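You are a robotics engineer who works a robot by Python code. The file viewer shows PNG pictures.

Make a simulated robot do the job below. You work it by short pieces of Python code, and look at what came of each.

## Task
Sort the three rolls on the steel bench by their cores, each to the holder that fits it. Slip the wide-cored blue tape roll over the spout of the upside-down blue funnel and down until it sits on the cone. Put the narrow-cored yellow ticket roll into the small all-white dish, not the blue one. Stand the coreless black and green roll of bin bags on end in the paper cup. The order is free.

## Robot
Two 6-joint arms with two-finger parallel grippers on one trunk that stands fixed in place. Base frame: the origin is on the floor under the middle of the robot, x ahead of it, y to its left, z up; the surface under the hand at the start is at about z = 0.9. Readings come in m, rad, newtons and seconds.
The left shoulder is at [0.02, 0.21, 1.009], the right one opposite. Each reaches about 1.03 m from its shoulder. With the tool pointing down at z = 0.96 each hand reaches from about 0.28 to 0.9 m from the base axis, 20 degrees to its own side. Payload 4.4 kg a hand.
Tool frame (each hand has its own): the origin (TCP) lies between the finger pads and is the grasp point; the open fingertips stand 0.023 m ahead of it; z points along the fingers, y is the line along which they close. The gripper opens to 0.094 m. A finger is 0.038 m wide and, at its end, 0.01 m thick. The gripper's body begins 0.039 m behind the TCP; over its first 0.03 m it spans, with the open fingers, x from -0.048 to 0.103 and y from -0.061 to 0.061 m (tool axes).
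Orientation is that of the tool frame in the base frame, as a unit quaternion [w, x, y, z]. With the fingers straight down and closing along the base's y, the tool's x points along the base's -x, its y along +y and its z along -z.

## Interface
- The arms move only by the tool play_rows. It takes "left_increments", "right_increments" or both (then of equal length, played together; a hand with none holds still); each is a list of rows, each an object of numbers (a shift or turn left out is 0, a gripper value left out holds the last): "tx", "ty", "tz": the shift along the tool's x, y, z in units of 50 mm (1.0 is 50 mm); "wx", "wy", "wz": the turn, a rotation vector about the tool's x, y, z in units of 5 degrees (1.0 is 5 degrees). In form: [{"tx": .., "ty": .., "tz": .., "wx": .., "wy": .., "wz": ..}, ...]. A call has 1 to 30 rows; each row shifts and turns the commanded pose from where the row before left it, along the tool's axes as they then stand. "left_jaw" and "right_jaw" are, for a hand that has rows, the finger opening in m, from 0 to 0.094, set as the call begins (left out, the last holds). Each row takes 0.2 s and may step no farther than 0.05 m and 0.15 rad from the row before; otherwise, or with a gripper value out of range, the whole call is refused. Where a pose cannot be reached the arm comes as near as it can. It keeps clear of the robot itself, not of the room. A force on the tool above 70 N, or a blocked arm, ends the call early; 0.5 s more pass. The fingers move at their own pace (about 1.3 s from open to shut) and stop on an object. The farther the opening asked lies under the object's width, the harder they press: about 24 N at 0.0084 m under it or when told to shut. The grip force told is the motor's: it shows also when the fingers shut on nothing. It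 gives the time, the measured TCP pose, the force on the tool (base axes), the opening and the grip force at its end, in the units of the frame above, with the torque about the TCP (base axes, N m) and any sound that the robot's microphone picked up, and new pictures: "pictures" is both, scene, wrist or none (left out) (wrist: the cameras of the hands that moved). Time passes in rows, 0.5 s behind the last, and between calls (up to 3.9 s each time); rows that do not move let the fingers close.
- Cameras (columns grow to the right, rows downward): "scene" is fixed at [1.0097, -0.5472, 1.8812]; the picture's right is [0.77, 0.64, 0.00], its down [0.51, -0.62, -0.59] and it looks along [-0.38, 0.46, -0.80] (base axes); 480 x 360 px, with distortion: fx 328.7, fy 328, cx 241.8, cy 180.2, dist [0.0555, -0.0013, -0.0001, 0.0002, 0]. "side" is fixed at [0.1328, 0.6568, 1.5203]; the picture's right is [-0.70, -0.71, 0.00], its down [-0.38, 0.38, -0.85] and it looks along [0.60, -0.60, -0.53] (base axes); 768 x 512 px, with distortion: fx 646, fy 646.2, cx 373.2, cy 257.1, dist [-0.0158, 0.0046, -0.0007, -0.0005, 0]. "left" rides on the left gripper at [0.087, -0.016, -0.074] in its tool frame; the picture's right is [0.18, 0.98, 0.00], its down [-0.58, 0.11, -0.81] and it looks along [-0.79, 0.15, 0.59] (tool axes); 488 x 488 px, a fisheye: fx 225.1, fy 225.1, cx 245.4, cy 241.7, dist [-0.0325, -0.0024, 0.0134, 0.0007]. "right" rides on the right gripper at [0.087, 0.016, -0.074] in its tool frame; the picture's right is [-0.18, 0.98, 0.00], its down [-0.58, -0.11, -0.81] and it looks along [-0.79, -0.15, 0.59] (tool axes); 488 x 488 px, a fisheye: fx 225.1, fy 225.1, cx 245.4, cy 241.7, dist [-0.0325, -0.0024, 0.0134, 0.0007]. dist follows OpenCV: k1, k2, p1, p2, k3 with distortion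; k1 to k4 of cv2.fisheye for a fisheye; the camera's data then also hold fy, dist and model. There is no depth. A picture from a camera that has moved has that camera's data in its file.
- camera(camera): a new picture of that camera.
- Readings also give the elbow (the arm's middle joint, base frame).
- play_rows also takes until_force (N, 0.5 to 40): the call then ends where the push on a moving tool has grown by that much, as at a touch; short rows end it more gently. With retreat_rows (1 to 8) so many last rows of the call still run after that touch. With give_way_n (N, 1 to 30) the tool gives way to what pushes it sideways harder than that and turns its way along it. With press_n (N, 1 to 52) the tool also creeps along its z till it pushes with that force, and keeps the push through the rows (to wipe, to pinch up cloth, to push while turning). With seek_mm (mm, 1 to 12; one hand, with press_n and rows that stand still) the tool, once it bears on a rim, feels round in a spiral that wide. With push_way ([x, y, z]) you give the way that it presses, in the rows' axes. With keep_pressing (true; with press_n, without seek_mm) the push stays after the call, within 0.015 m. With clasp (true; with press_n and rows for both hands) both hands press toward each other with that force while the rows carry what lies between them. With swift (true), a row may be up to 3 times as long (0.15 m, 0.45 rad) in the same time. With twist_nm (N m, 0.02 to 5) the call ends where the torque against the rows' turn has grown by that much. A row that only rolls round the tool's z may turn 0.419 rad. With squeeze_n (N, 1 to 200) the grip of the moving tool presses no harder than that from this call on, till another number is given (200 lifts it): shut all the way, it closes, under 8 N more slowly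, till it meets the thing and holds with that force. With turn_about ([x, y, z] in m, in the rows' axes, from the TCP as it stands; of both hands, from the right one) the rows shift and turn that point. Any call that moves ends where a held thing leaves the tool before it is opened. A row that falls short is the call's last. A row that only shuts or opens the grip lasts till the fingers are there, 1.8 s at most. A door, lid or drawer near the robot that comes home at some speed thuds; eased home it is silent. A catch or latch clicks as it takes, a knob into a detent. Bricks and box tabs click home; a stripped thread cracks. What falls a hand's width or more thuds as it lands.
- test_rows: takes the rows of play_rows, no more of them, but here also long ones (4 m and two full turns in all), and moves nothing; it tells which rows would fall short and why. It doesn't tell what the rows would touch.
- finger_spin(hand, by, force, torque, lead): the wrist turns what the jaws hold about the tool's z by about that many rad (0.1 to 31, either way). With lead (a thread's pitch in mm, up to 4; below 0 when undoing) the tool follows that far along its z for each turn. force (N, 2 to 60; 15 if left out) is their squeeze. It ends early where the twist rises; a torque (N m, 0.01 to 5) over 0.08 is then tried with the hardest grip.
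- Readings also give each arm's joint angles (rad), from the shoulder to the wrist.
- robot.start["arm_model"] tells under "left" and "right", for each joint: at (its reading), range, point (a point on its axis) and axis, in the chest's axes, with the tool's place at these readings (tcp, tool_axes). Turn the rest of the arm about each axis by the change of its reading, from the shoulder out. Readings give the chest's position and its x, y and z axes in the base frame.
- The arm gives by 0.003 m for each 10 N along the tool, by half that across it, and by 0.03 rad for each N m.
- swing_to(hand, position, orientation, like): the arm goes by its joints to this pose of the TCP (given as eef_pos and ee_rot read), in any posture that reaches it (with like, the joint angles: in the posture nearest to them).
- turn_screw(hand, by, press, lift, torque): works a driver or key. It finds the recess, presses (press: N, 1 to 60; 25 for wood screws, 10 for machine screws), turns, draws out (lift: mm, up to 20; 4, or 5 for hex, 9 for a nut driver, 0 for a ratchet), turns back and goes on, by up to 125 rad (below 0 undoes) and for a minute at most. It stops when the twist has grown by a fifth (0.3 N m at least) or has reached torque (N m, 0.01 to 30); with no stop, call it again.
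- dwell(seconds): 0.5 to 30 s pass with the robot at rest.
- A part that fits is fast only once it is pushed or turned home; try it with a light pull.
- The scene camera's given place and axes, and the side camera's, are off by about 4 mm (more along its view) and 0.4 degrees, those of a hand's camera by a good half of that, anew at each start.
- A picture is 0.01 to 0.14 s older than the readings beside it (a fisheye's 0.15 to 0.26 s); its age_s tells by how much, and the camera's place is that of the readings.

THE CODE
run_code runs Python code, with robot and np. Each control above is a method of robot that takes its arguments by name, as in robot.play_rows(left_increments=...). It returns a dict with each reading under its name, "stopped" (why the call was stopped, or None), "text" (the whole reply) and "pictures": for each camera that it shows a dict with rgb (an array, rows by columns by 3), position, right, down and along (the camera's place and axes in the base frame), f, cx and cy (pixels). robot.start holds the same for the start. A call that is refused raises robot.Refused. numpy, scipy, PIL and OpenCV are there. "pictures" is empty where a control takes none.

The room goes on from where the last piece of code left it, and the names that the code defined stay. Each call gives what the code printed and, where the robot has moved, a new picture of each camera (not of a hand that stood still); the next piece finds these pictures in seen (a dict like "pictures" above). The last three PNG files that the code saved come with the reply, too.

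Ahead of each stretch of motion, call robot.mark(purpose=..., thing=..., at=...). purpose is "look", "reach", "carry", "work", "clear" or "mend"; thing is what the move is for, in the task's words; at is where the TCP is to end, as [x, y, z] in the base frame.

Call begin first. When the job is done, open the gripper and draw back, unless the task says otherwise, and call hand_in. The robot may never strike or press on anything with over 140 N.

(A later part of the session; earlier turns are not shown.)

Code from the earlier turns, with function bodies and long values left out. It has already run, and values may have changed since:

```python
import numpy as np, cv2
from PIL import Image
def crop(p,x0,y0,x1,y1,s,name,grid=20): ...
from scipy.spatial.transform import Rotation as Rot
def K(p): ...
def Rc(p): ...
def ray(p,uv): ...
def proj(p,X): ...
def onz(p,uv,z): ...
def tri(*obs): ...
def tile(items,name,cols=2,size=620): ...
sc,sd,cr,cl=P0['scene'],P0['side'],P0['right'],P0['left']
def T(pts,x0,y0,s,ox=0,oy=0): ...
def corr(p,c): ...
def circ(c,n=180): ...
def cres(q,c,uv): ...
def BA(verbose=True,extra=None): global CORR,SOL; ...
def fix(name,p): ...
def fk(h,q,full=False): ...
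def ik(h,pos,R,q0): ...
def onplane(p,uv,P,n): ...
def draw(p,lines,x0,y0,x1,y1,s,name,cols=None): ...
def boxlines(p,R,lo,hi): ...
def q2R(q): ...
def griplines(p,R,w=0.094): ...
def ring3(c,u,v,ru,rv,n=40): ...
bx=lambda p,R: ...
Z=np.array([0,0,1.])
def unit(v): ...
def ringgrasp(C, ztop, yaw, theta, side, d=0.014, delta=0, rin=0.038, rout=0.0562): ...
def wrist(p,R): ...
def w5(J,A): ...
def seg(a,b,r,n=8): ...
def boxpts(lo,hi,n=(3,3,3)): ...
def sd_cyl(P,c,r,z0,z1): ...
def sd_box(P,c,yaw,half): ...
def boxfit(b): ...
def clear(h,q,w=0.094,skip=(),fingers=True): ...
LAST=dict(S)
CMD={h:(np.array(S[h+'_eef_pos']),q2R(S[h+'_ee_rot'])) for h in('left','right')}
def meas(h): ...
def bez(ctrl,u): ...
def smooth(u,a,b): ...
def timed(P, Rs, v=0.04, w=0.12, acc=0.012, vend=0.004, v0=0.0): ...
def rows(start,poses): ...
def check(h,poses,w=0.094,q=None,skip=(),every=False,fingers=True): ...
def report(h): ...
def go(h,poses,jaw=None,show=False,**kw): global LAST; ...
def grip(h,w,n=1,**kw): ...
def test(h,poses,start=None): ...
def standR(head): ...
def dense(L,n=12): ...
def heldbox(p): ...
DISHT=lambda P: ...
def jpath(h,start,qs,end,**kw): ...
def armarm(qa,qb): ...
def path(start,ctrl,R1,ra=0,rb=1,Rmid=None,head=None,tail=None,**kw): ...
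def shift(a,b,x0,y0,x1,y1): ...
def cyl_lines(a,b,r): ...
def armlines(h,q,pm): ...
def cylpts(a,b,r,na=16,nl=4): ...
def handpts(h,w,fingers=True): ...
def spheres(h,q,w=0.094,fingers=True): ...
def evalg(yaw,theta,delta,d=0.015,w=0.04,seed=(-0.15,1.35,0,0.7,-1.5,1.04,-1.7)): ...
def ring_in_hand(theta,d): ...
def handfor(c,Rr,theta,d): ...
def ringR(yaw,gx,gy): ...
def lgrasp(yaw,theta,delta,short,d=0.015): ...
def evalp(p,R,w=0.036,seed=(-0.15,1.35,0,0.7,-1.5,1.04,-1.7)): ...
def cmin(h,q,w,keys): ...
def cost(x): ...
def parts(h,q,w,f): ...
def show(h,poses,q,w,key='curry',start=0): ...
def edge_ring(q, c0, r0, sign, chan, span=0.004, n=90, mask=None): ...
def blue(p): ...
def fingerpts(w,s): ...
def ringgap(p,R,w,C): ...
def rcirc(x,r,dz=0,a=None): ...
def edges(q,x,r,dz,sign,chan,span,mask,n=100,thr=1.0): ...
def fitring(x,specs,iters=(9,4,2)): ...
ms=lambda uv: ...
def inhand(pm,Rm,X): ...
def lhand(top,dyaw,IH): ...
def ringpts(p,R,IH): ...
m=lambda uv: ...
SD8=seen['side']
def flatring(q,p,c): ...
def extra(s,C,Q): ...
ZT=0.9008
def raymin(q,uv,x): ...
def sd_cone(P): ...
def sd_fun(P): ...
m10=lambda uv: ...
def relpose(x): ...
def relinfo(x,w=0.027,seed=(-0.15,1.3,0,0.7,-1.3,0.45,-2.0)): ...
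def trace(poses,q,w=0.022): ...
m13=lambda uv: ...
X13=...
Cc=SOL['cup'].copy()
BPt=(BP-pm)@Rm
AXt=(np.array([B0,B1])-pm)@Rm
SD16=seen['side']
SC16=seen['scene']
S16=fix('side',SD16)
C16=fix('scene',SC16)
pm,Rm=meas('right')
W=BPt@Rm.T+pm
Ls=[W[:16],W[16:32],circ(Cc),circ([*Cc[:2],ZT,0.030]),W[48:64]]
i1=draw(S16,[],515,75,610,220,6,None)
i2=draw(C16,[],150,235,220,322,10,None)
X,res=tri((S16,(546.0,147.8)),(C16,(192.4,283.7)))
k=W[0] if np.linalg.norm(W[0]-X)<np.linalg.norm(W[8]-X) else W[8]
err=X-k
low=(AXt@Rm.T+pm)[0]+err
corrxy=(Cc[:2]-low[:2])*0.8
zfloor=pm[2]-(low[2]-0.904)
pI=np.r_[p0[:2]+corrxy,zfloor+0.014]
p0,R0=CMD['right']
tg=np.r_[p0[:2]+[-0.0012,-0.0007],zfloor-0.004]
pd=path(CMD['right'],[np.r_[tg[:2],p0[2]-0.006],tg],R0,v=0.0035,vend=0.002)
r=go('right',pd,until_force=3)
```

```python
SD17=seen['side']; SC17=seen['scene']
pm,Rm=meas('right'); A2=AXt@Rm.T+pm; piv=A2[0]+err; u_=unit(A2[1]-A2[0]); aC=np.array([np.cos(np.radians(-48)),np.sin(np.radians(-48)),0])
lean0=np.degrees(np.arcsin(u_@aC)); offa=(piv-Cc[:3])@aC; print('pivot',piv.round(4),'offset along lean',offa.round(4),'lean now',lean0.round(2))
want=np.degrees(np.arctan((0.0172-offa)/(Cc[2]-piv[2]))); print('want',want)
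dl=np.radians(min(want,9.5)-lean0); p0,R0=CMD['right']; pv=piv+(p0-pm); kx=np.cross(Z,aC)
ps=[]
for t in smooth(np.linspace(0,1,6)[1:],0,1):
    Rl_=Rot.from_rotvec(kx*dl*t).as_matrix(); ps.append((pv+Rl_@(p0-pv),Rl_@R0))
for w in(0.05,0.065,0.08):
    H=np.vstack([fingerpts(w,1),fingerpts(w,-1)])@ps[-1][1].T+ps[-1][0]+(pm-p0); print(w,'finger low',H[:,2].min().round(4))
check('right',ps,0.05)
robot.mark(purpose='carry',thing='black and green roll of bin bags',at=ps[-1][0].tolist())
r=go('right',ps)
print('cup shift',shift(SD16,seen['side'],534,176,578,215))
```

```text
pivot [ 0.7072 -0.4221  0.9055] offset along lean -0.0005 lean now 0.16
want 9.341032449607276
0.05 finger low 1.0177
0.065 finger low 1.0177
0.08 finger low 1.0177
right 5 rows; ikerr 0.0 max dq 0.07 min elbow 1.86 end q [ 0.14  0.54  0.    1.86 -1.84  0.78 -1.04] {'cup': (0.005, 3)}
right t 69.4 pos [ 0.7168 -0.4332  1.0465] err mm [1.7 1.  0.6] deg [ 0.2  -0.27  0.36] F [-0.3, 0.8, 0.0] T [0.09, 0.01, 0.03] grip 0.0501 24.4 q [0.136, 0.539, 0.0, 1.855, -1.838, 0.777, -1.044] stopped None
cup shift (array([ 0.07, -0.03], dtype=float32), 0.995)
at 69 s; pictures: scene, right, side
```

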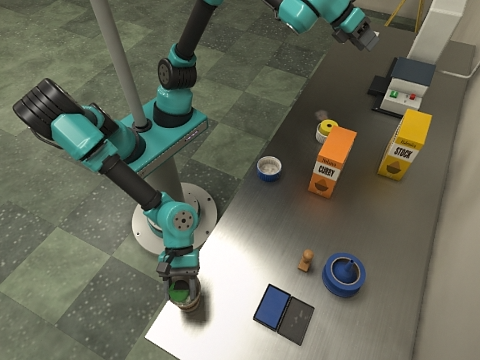

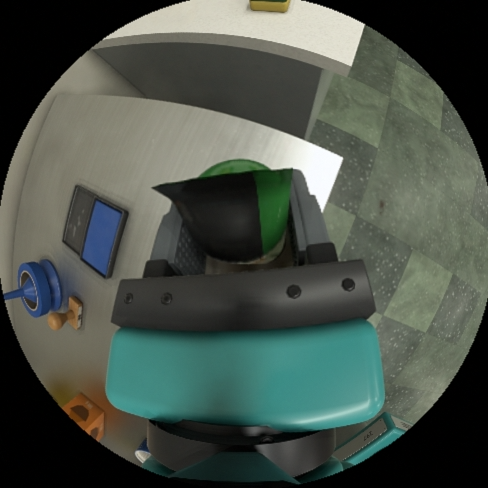

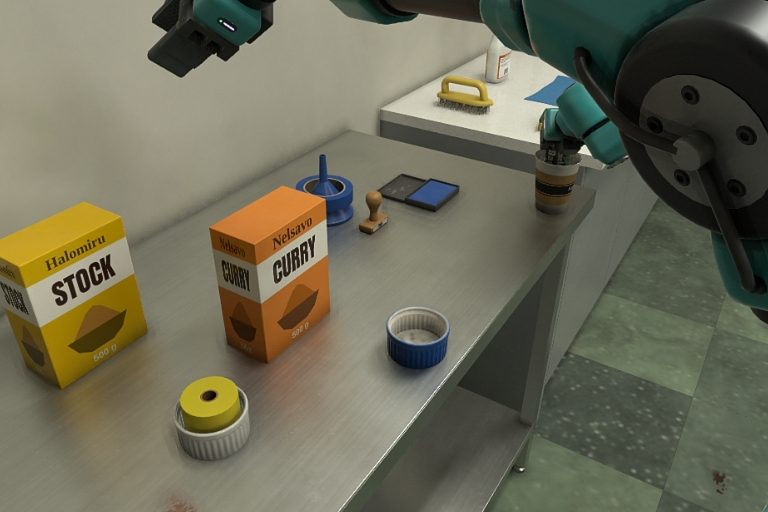

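```python
R18=seen['right']
robot.mark(purpose='clear',thing='black and green roll of bin bags',at=CMD['right'][0].tolist())
r=grip('right',0.085)
print('cup shift',shift(SD16,seen['side'],534,176,578,215))
```

```text
right t 70.1 pos [ 0.7168 -0.433   1.046 ] err mm [1.7 1.2 0.1] deg [0.1  0.   0.24] F [-0.6, -0.6, -0.5] T [0.01, -0.01, 0.01] grip 0.0849 0.1 q [0.136, 0.539, 0.0, 1.855, -1.836, 0.78, -1.047] stopped None
cup shift (array([0.  , 0.04], dtype=float32), 0.997)
at 70 s; pictures: scene, right, side
```

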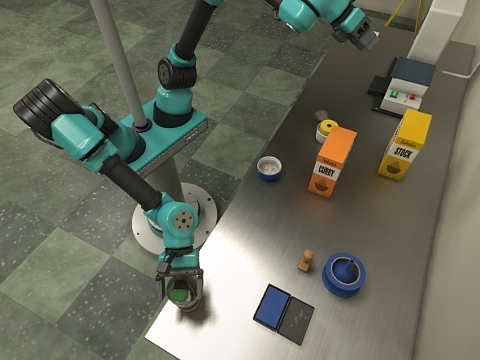

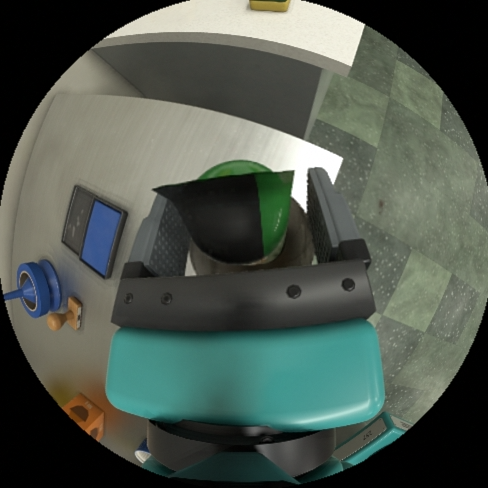

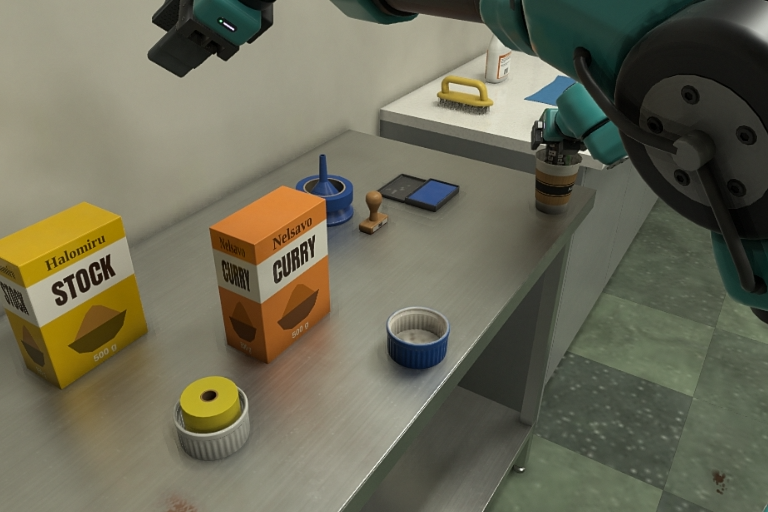

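```python
p0,R0=CMD['right']; pZ=p0-R0[:,2]*0.13+[0,0,0.06]
ps=path(CMD['right'],[p0-R0[:,2]*0.09,pZ],R0,v=0.03,acc=0.006,vend=0.005)
check('right',ps,0.094); test('right',ps)
robot.mark(purpose='clear',thing='black and green roll of bin bags',at=pZ.tolist())
r=go('right',ps,jaw=0.094,left_increments=[{'tx':0.0}]*len(ps),left_jaw=0.094)
print(LAST['left_grip_width'])
```

```text
right 12 rows; ikerr 0.0 max dq 0.04 min elbow 1.87 end q [-0.11  0.31  0.    1.94 -1.52  0.94 -1.27] {'cup': (0.009, 0)}
every row is in reach
right t 72.9 pos [ 0.6488 -0.3596  1.1888] err mm [ 1.1 -0.3  0.8] deg [ 0.19 -0.04  0.28] F [0.5, -0.5, 0.6] T [0.03, -0.01, 0.01] grip 0.0937 0.0 q [-0.108, 0.307, 0.0, 1.936, -1.522, 0.942, -1.272] stopped None
0.0941
at 73 s; pictures: scene, right, left, side
```

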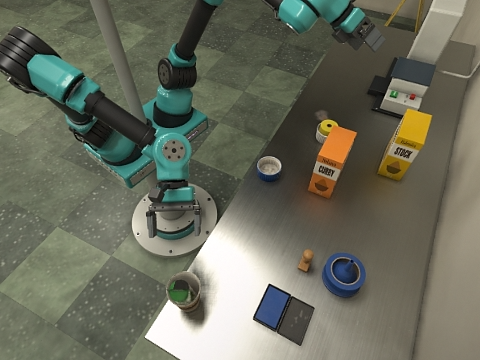

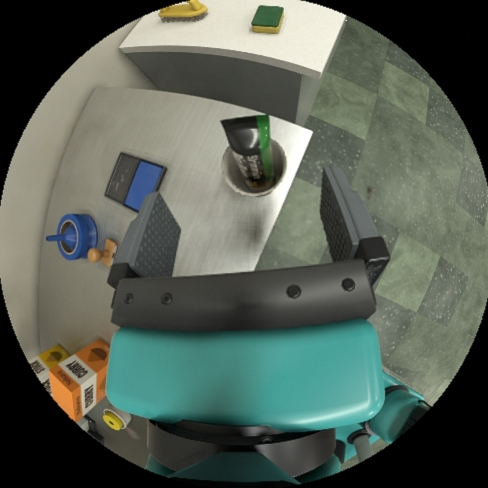

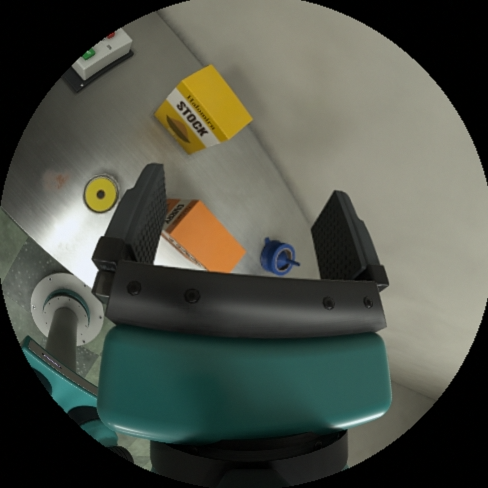

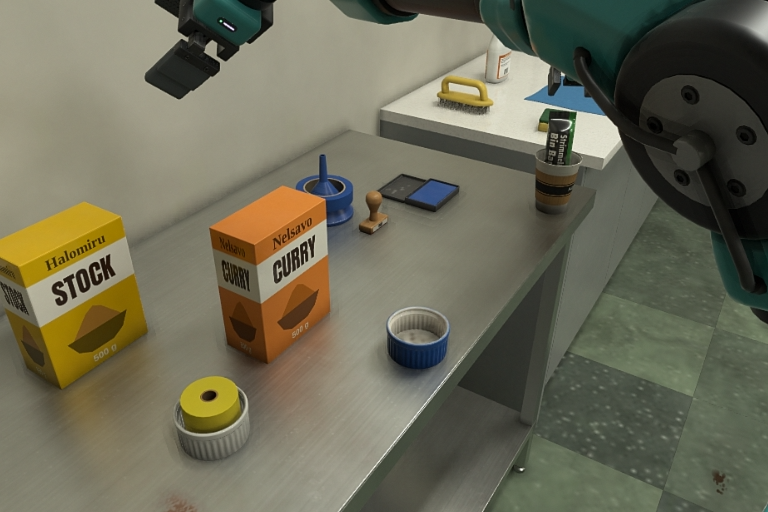

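```python
SDf=seen['side']; SCf=seen['scene']; Sf=fix('side',SDf); Cf=fix('scene',SCf)
for nm,b in(('curry',(268,232,320,286)),('stock',(45,250,120,310)),('blue dish',(385,305,450,368)),('stamp',(357,188,392,238)),('ink pad',(385,172,462,214)),('cup',(534,176,578,215)),('spout',(314,150,331,172)),('white dish',(176,436,250,462))):
    print(nm,shift(sd,SDf,*b))
X=fitring(X13,[(Sf,0.041,0,1,blue(SDf),lambda uv:not(316<uv[0]<330 and uv[1]<185),0.7),(Cf,0.041,0,1,blue(SCf),lambda uv:True,0.5),(Cf,0.056,0,-1,blue(SCf),lambda uv:uv[1]<272 and uv[0]>340,0.5)],(4,2))
P=rcirc(X,0.038,-0.0245); print('core-cone gap',sd_cone(P).min().round(4),sd_cone(P).max().round(4))
tile([(SDf,(325,190),45),(SDf,(558,162),60),(SDf,(212,417),50),(SCf,(343,274),30),(seen['right'],(252,155),50),(seen['left'],(101,194),30)],'a.png',cols=3,size=450)
```

```text
curry (array([ 0.79, -0.27], dtype=float32), 0.988)
stock (array([-0.  , -0.01], dtype=float32), 0.999)
blue dish (array([ 0.  , -0.05], dtype=float32), 0.968)
stamp (array([-0.  ,  0.04], dtype=float32), 0.997)
ink pad (array([-0.08,  0.03], dtype=float32), 0.998)
cup (array([0.45, 0.23], dtype=float32), 0.95)
spout (array([0.3 , 0.39], dtype=float32), 0.918)
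white dish (array([0.02, 0.15], dtype=float32), 0.988)
ring [ 1.0118 -0.0835  0.9588] tilt [ 1.8 -2.5] n [71, 100, 28] med 0.3
core-cone gap 0.0012 0.0023
at 73 s; pictures: a.png
```

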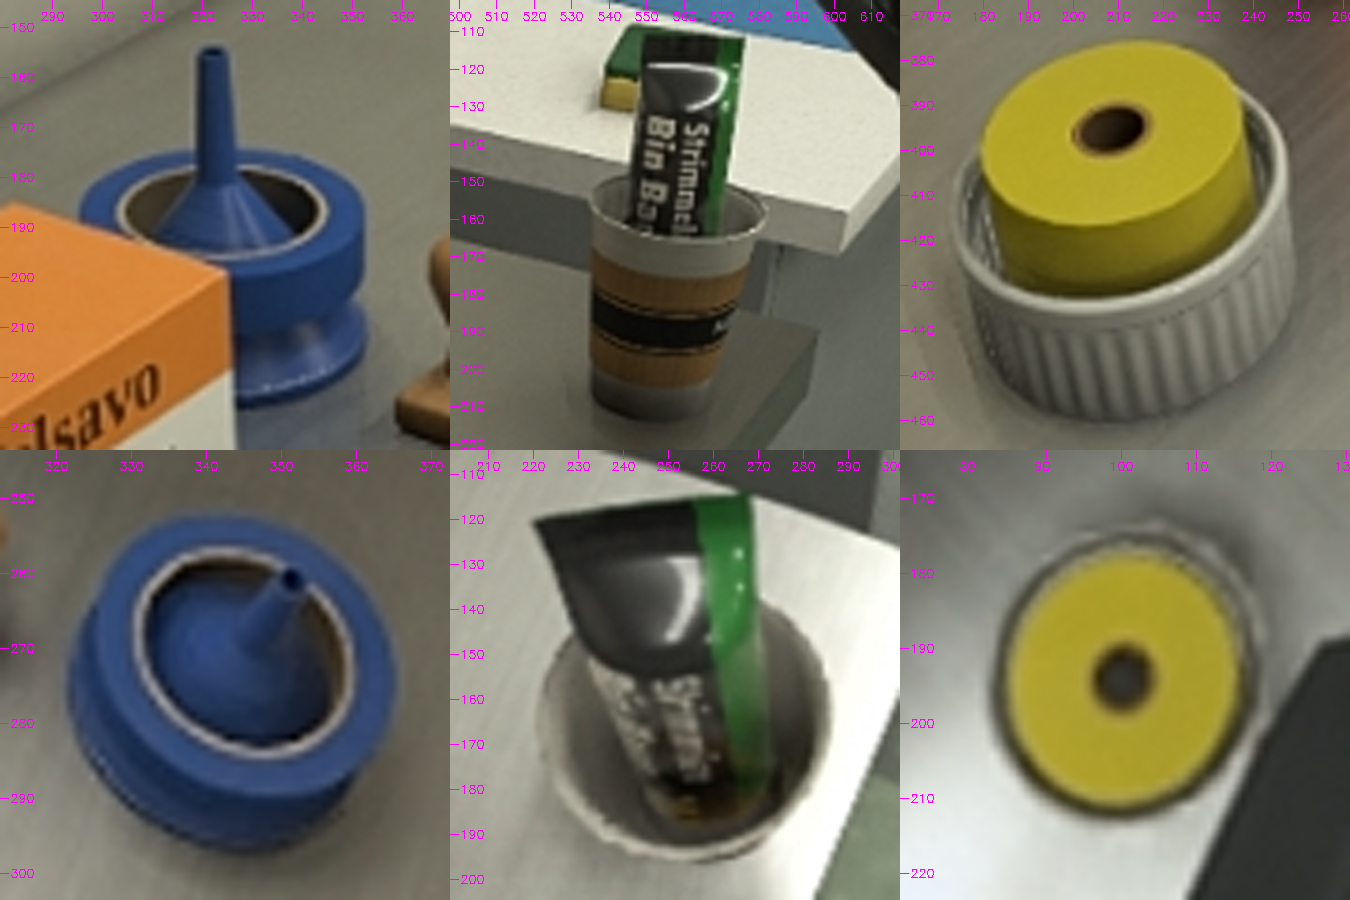

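```python
g=robot.camera(camera='side')['pictures']['side']
print('roll',shift(SDf,g,545,112,578,160),'cup',shift(SDf,g,534,166,578,215))
print('cup base vs start',shift(SD8,g,531,197,572,217),'cup rim vs start',shift(SD8,g,530,163,584,178))
tile([(SD8,(557,178),42),(g,(557,178),42)],'a.png',cols=2,size=630)
```

```text
roll (array([ 0., -0.], dtype=float32), 1.0) cup (array([0.02, 0.01], dtype=float32), 1.0)
cup base vs start (array([0.73, 0.28], dtype=float32), 0.947) cup rim vs start (array([0.54, 1.7 ], dtype=float32), 0.789)
at 73 s; pictures: a.png
```

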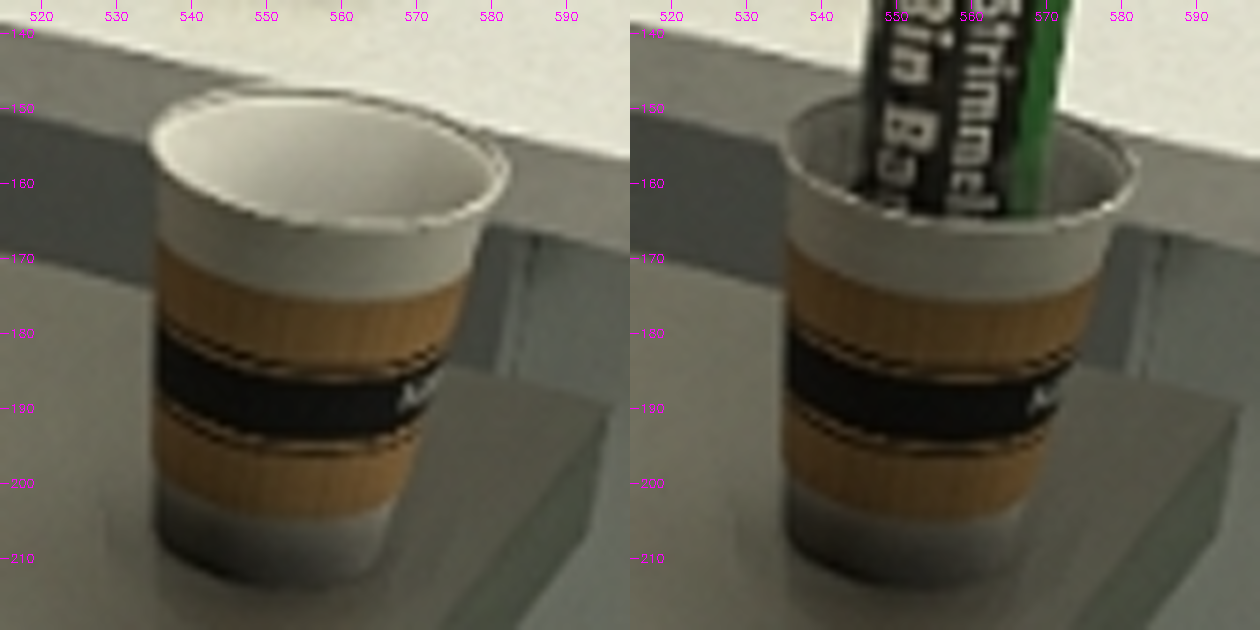

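Request:
hand_in()

```text
Handed in.
```

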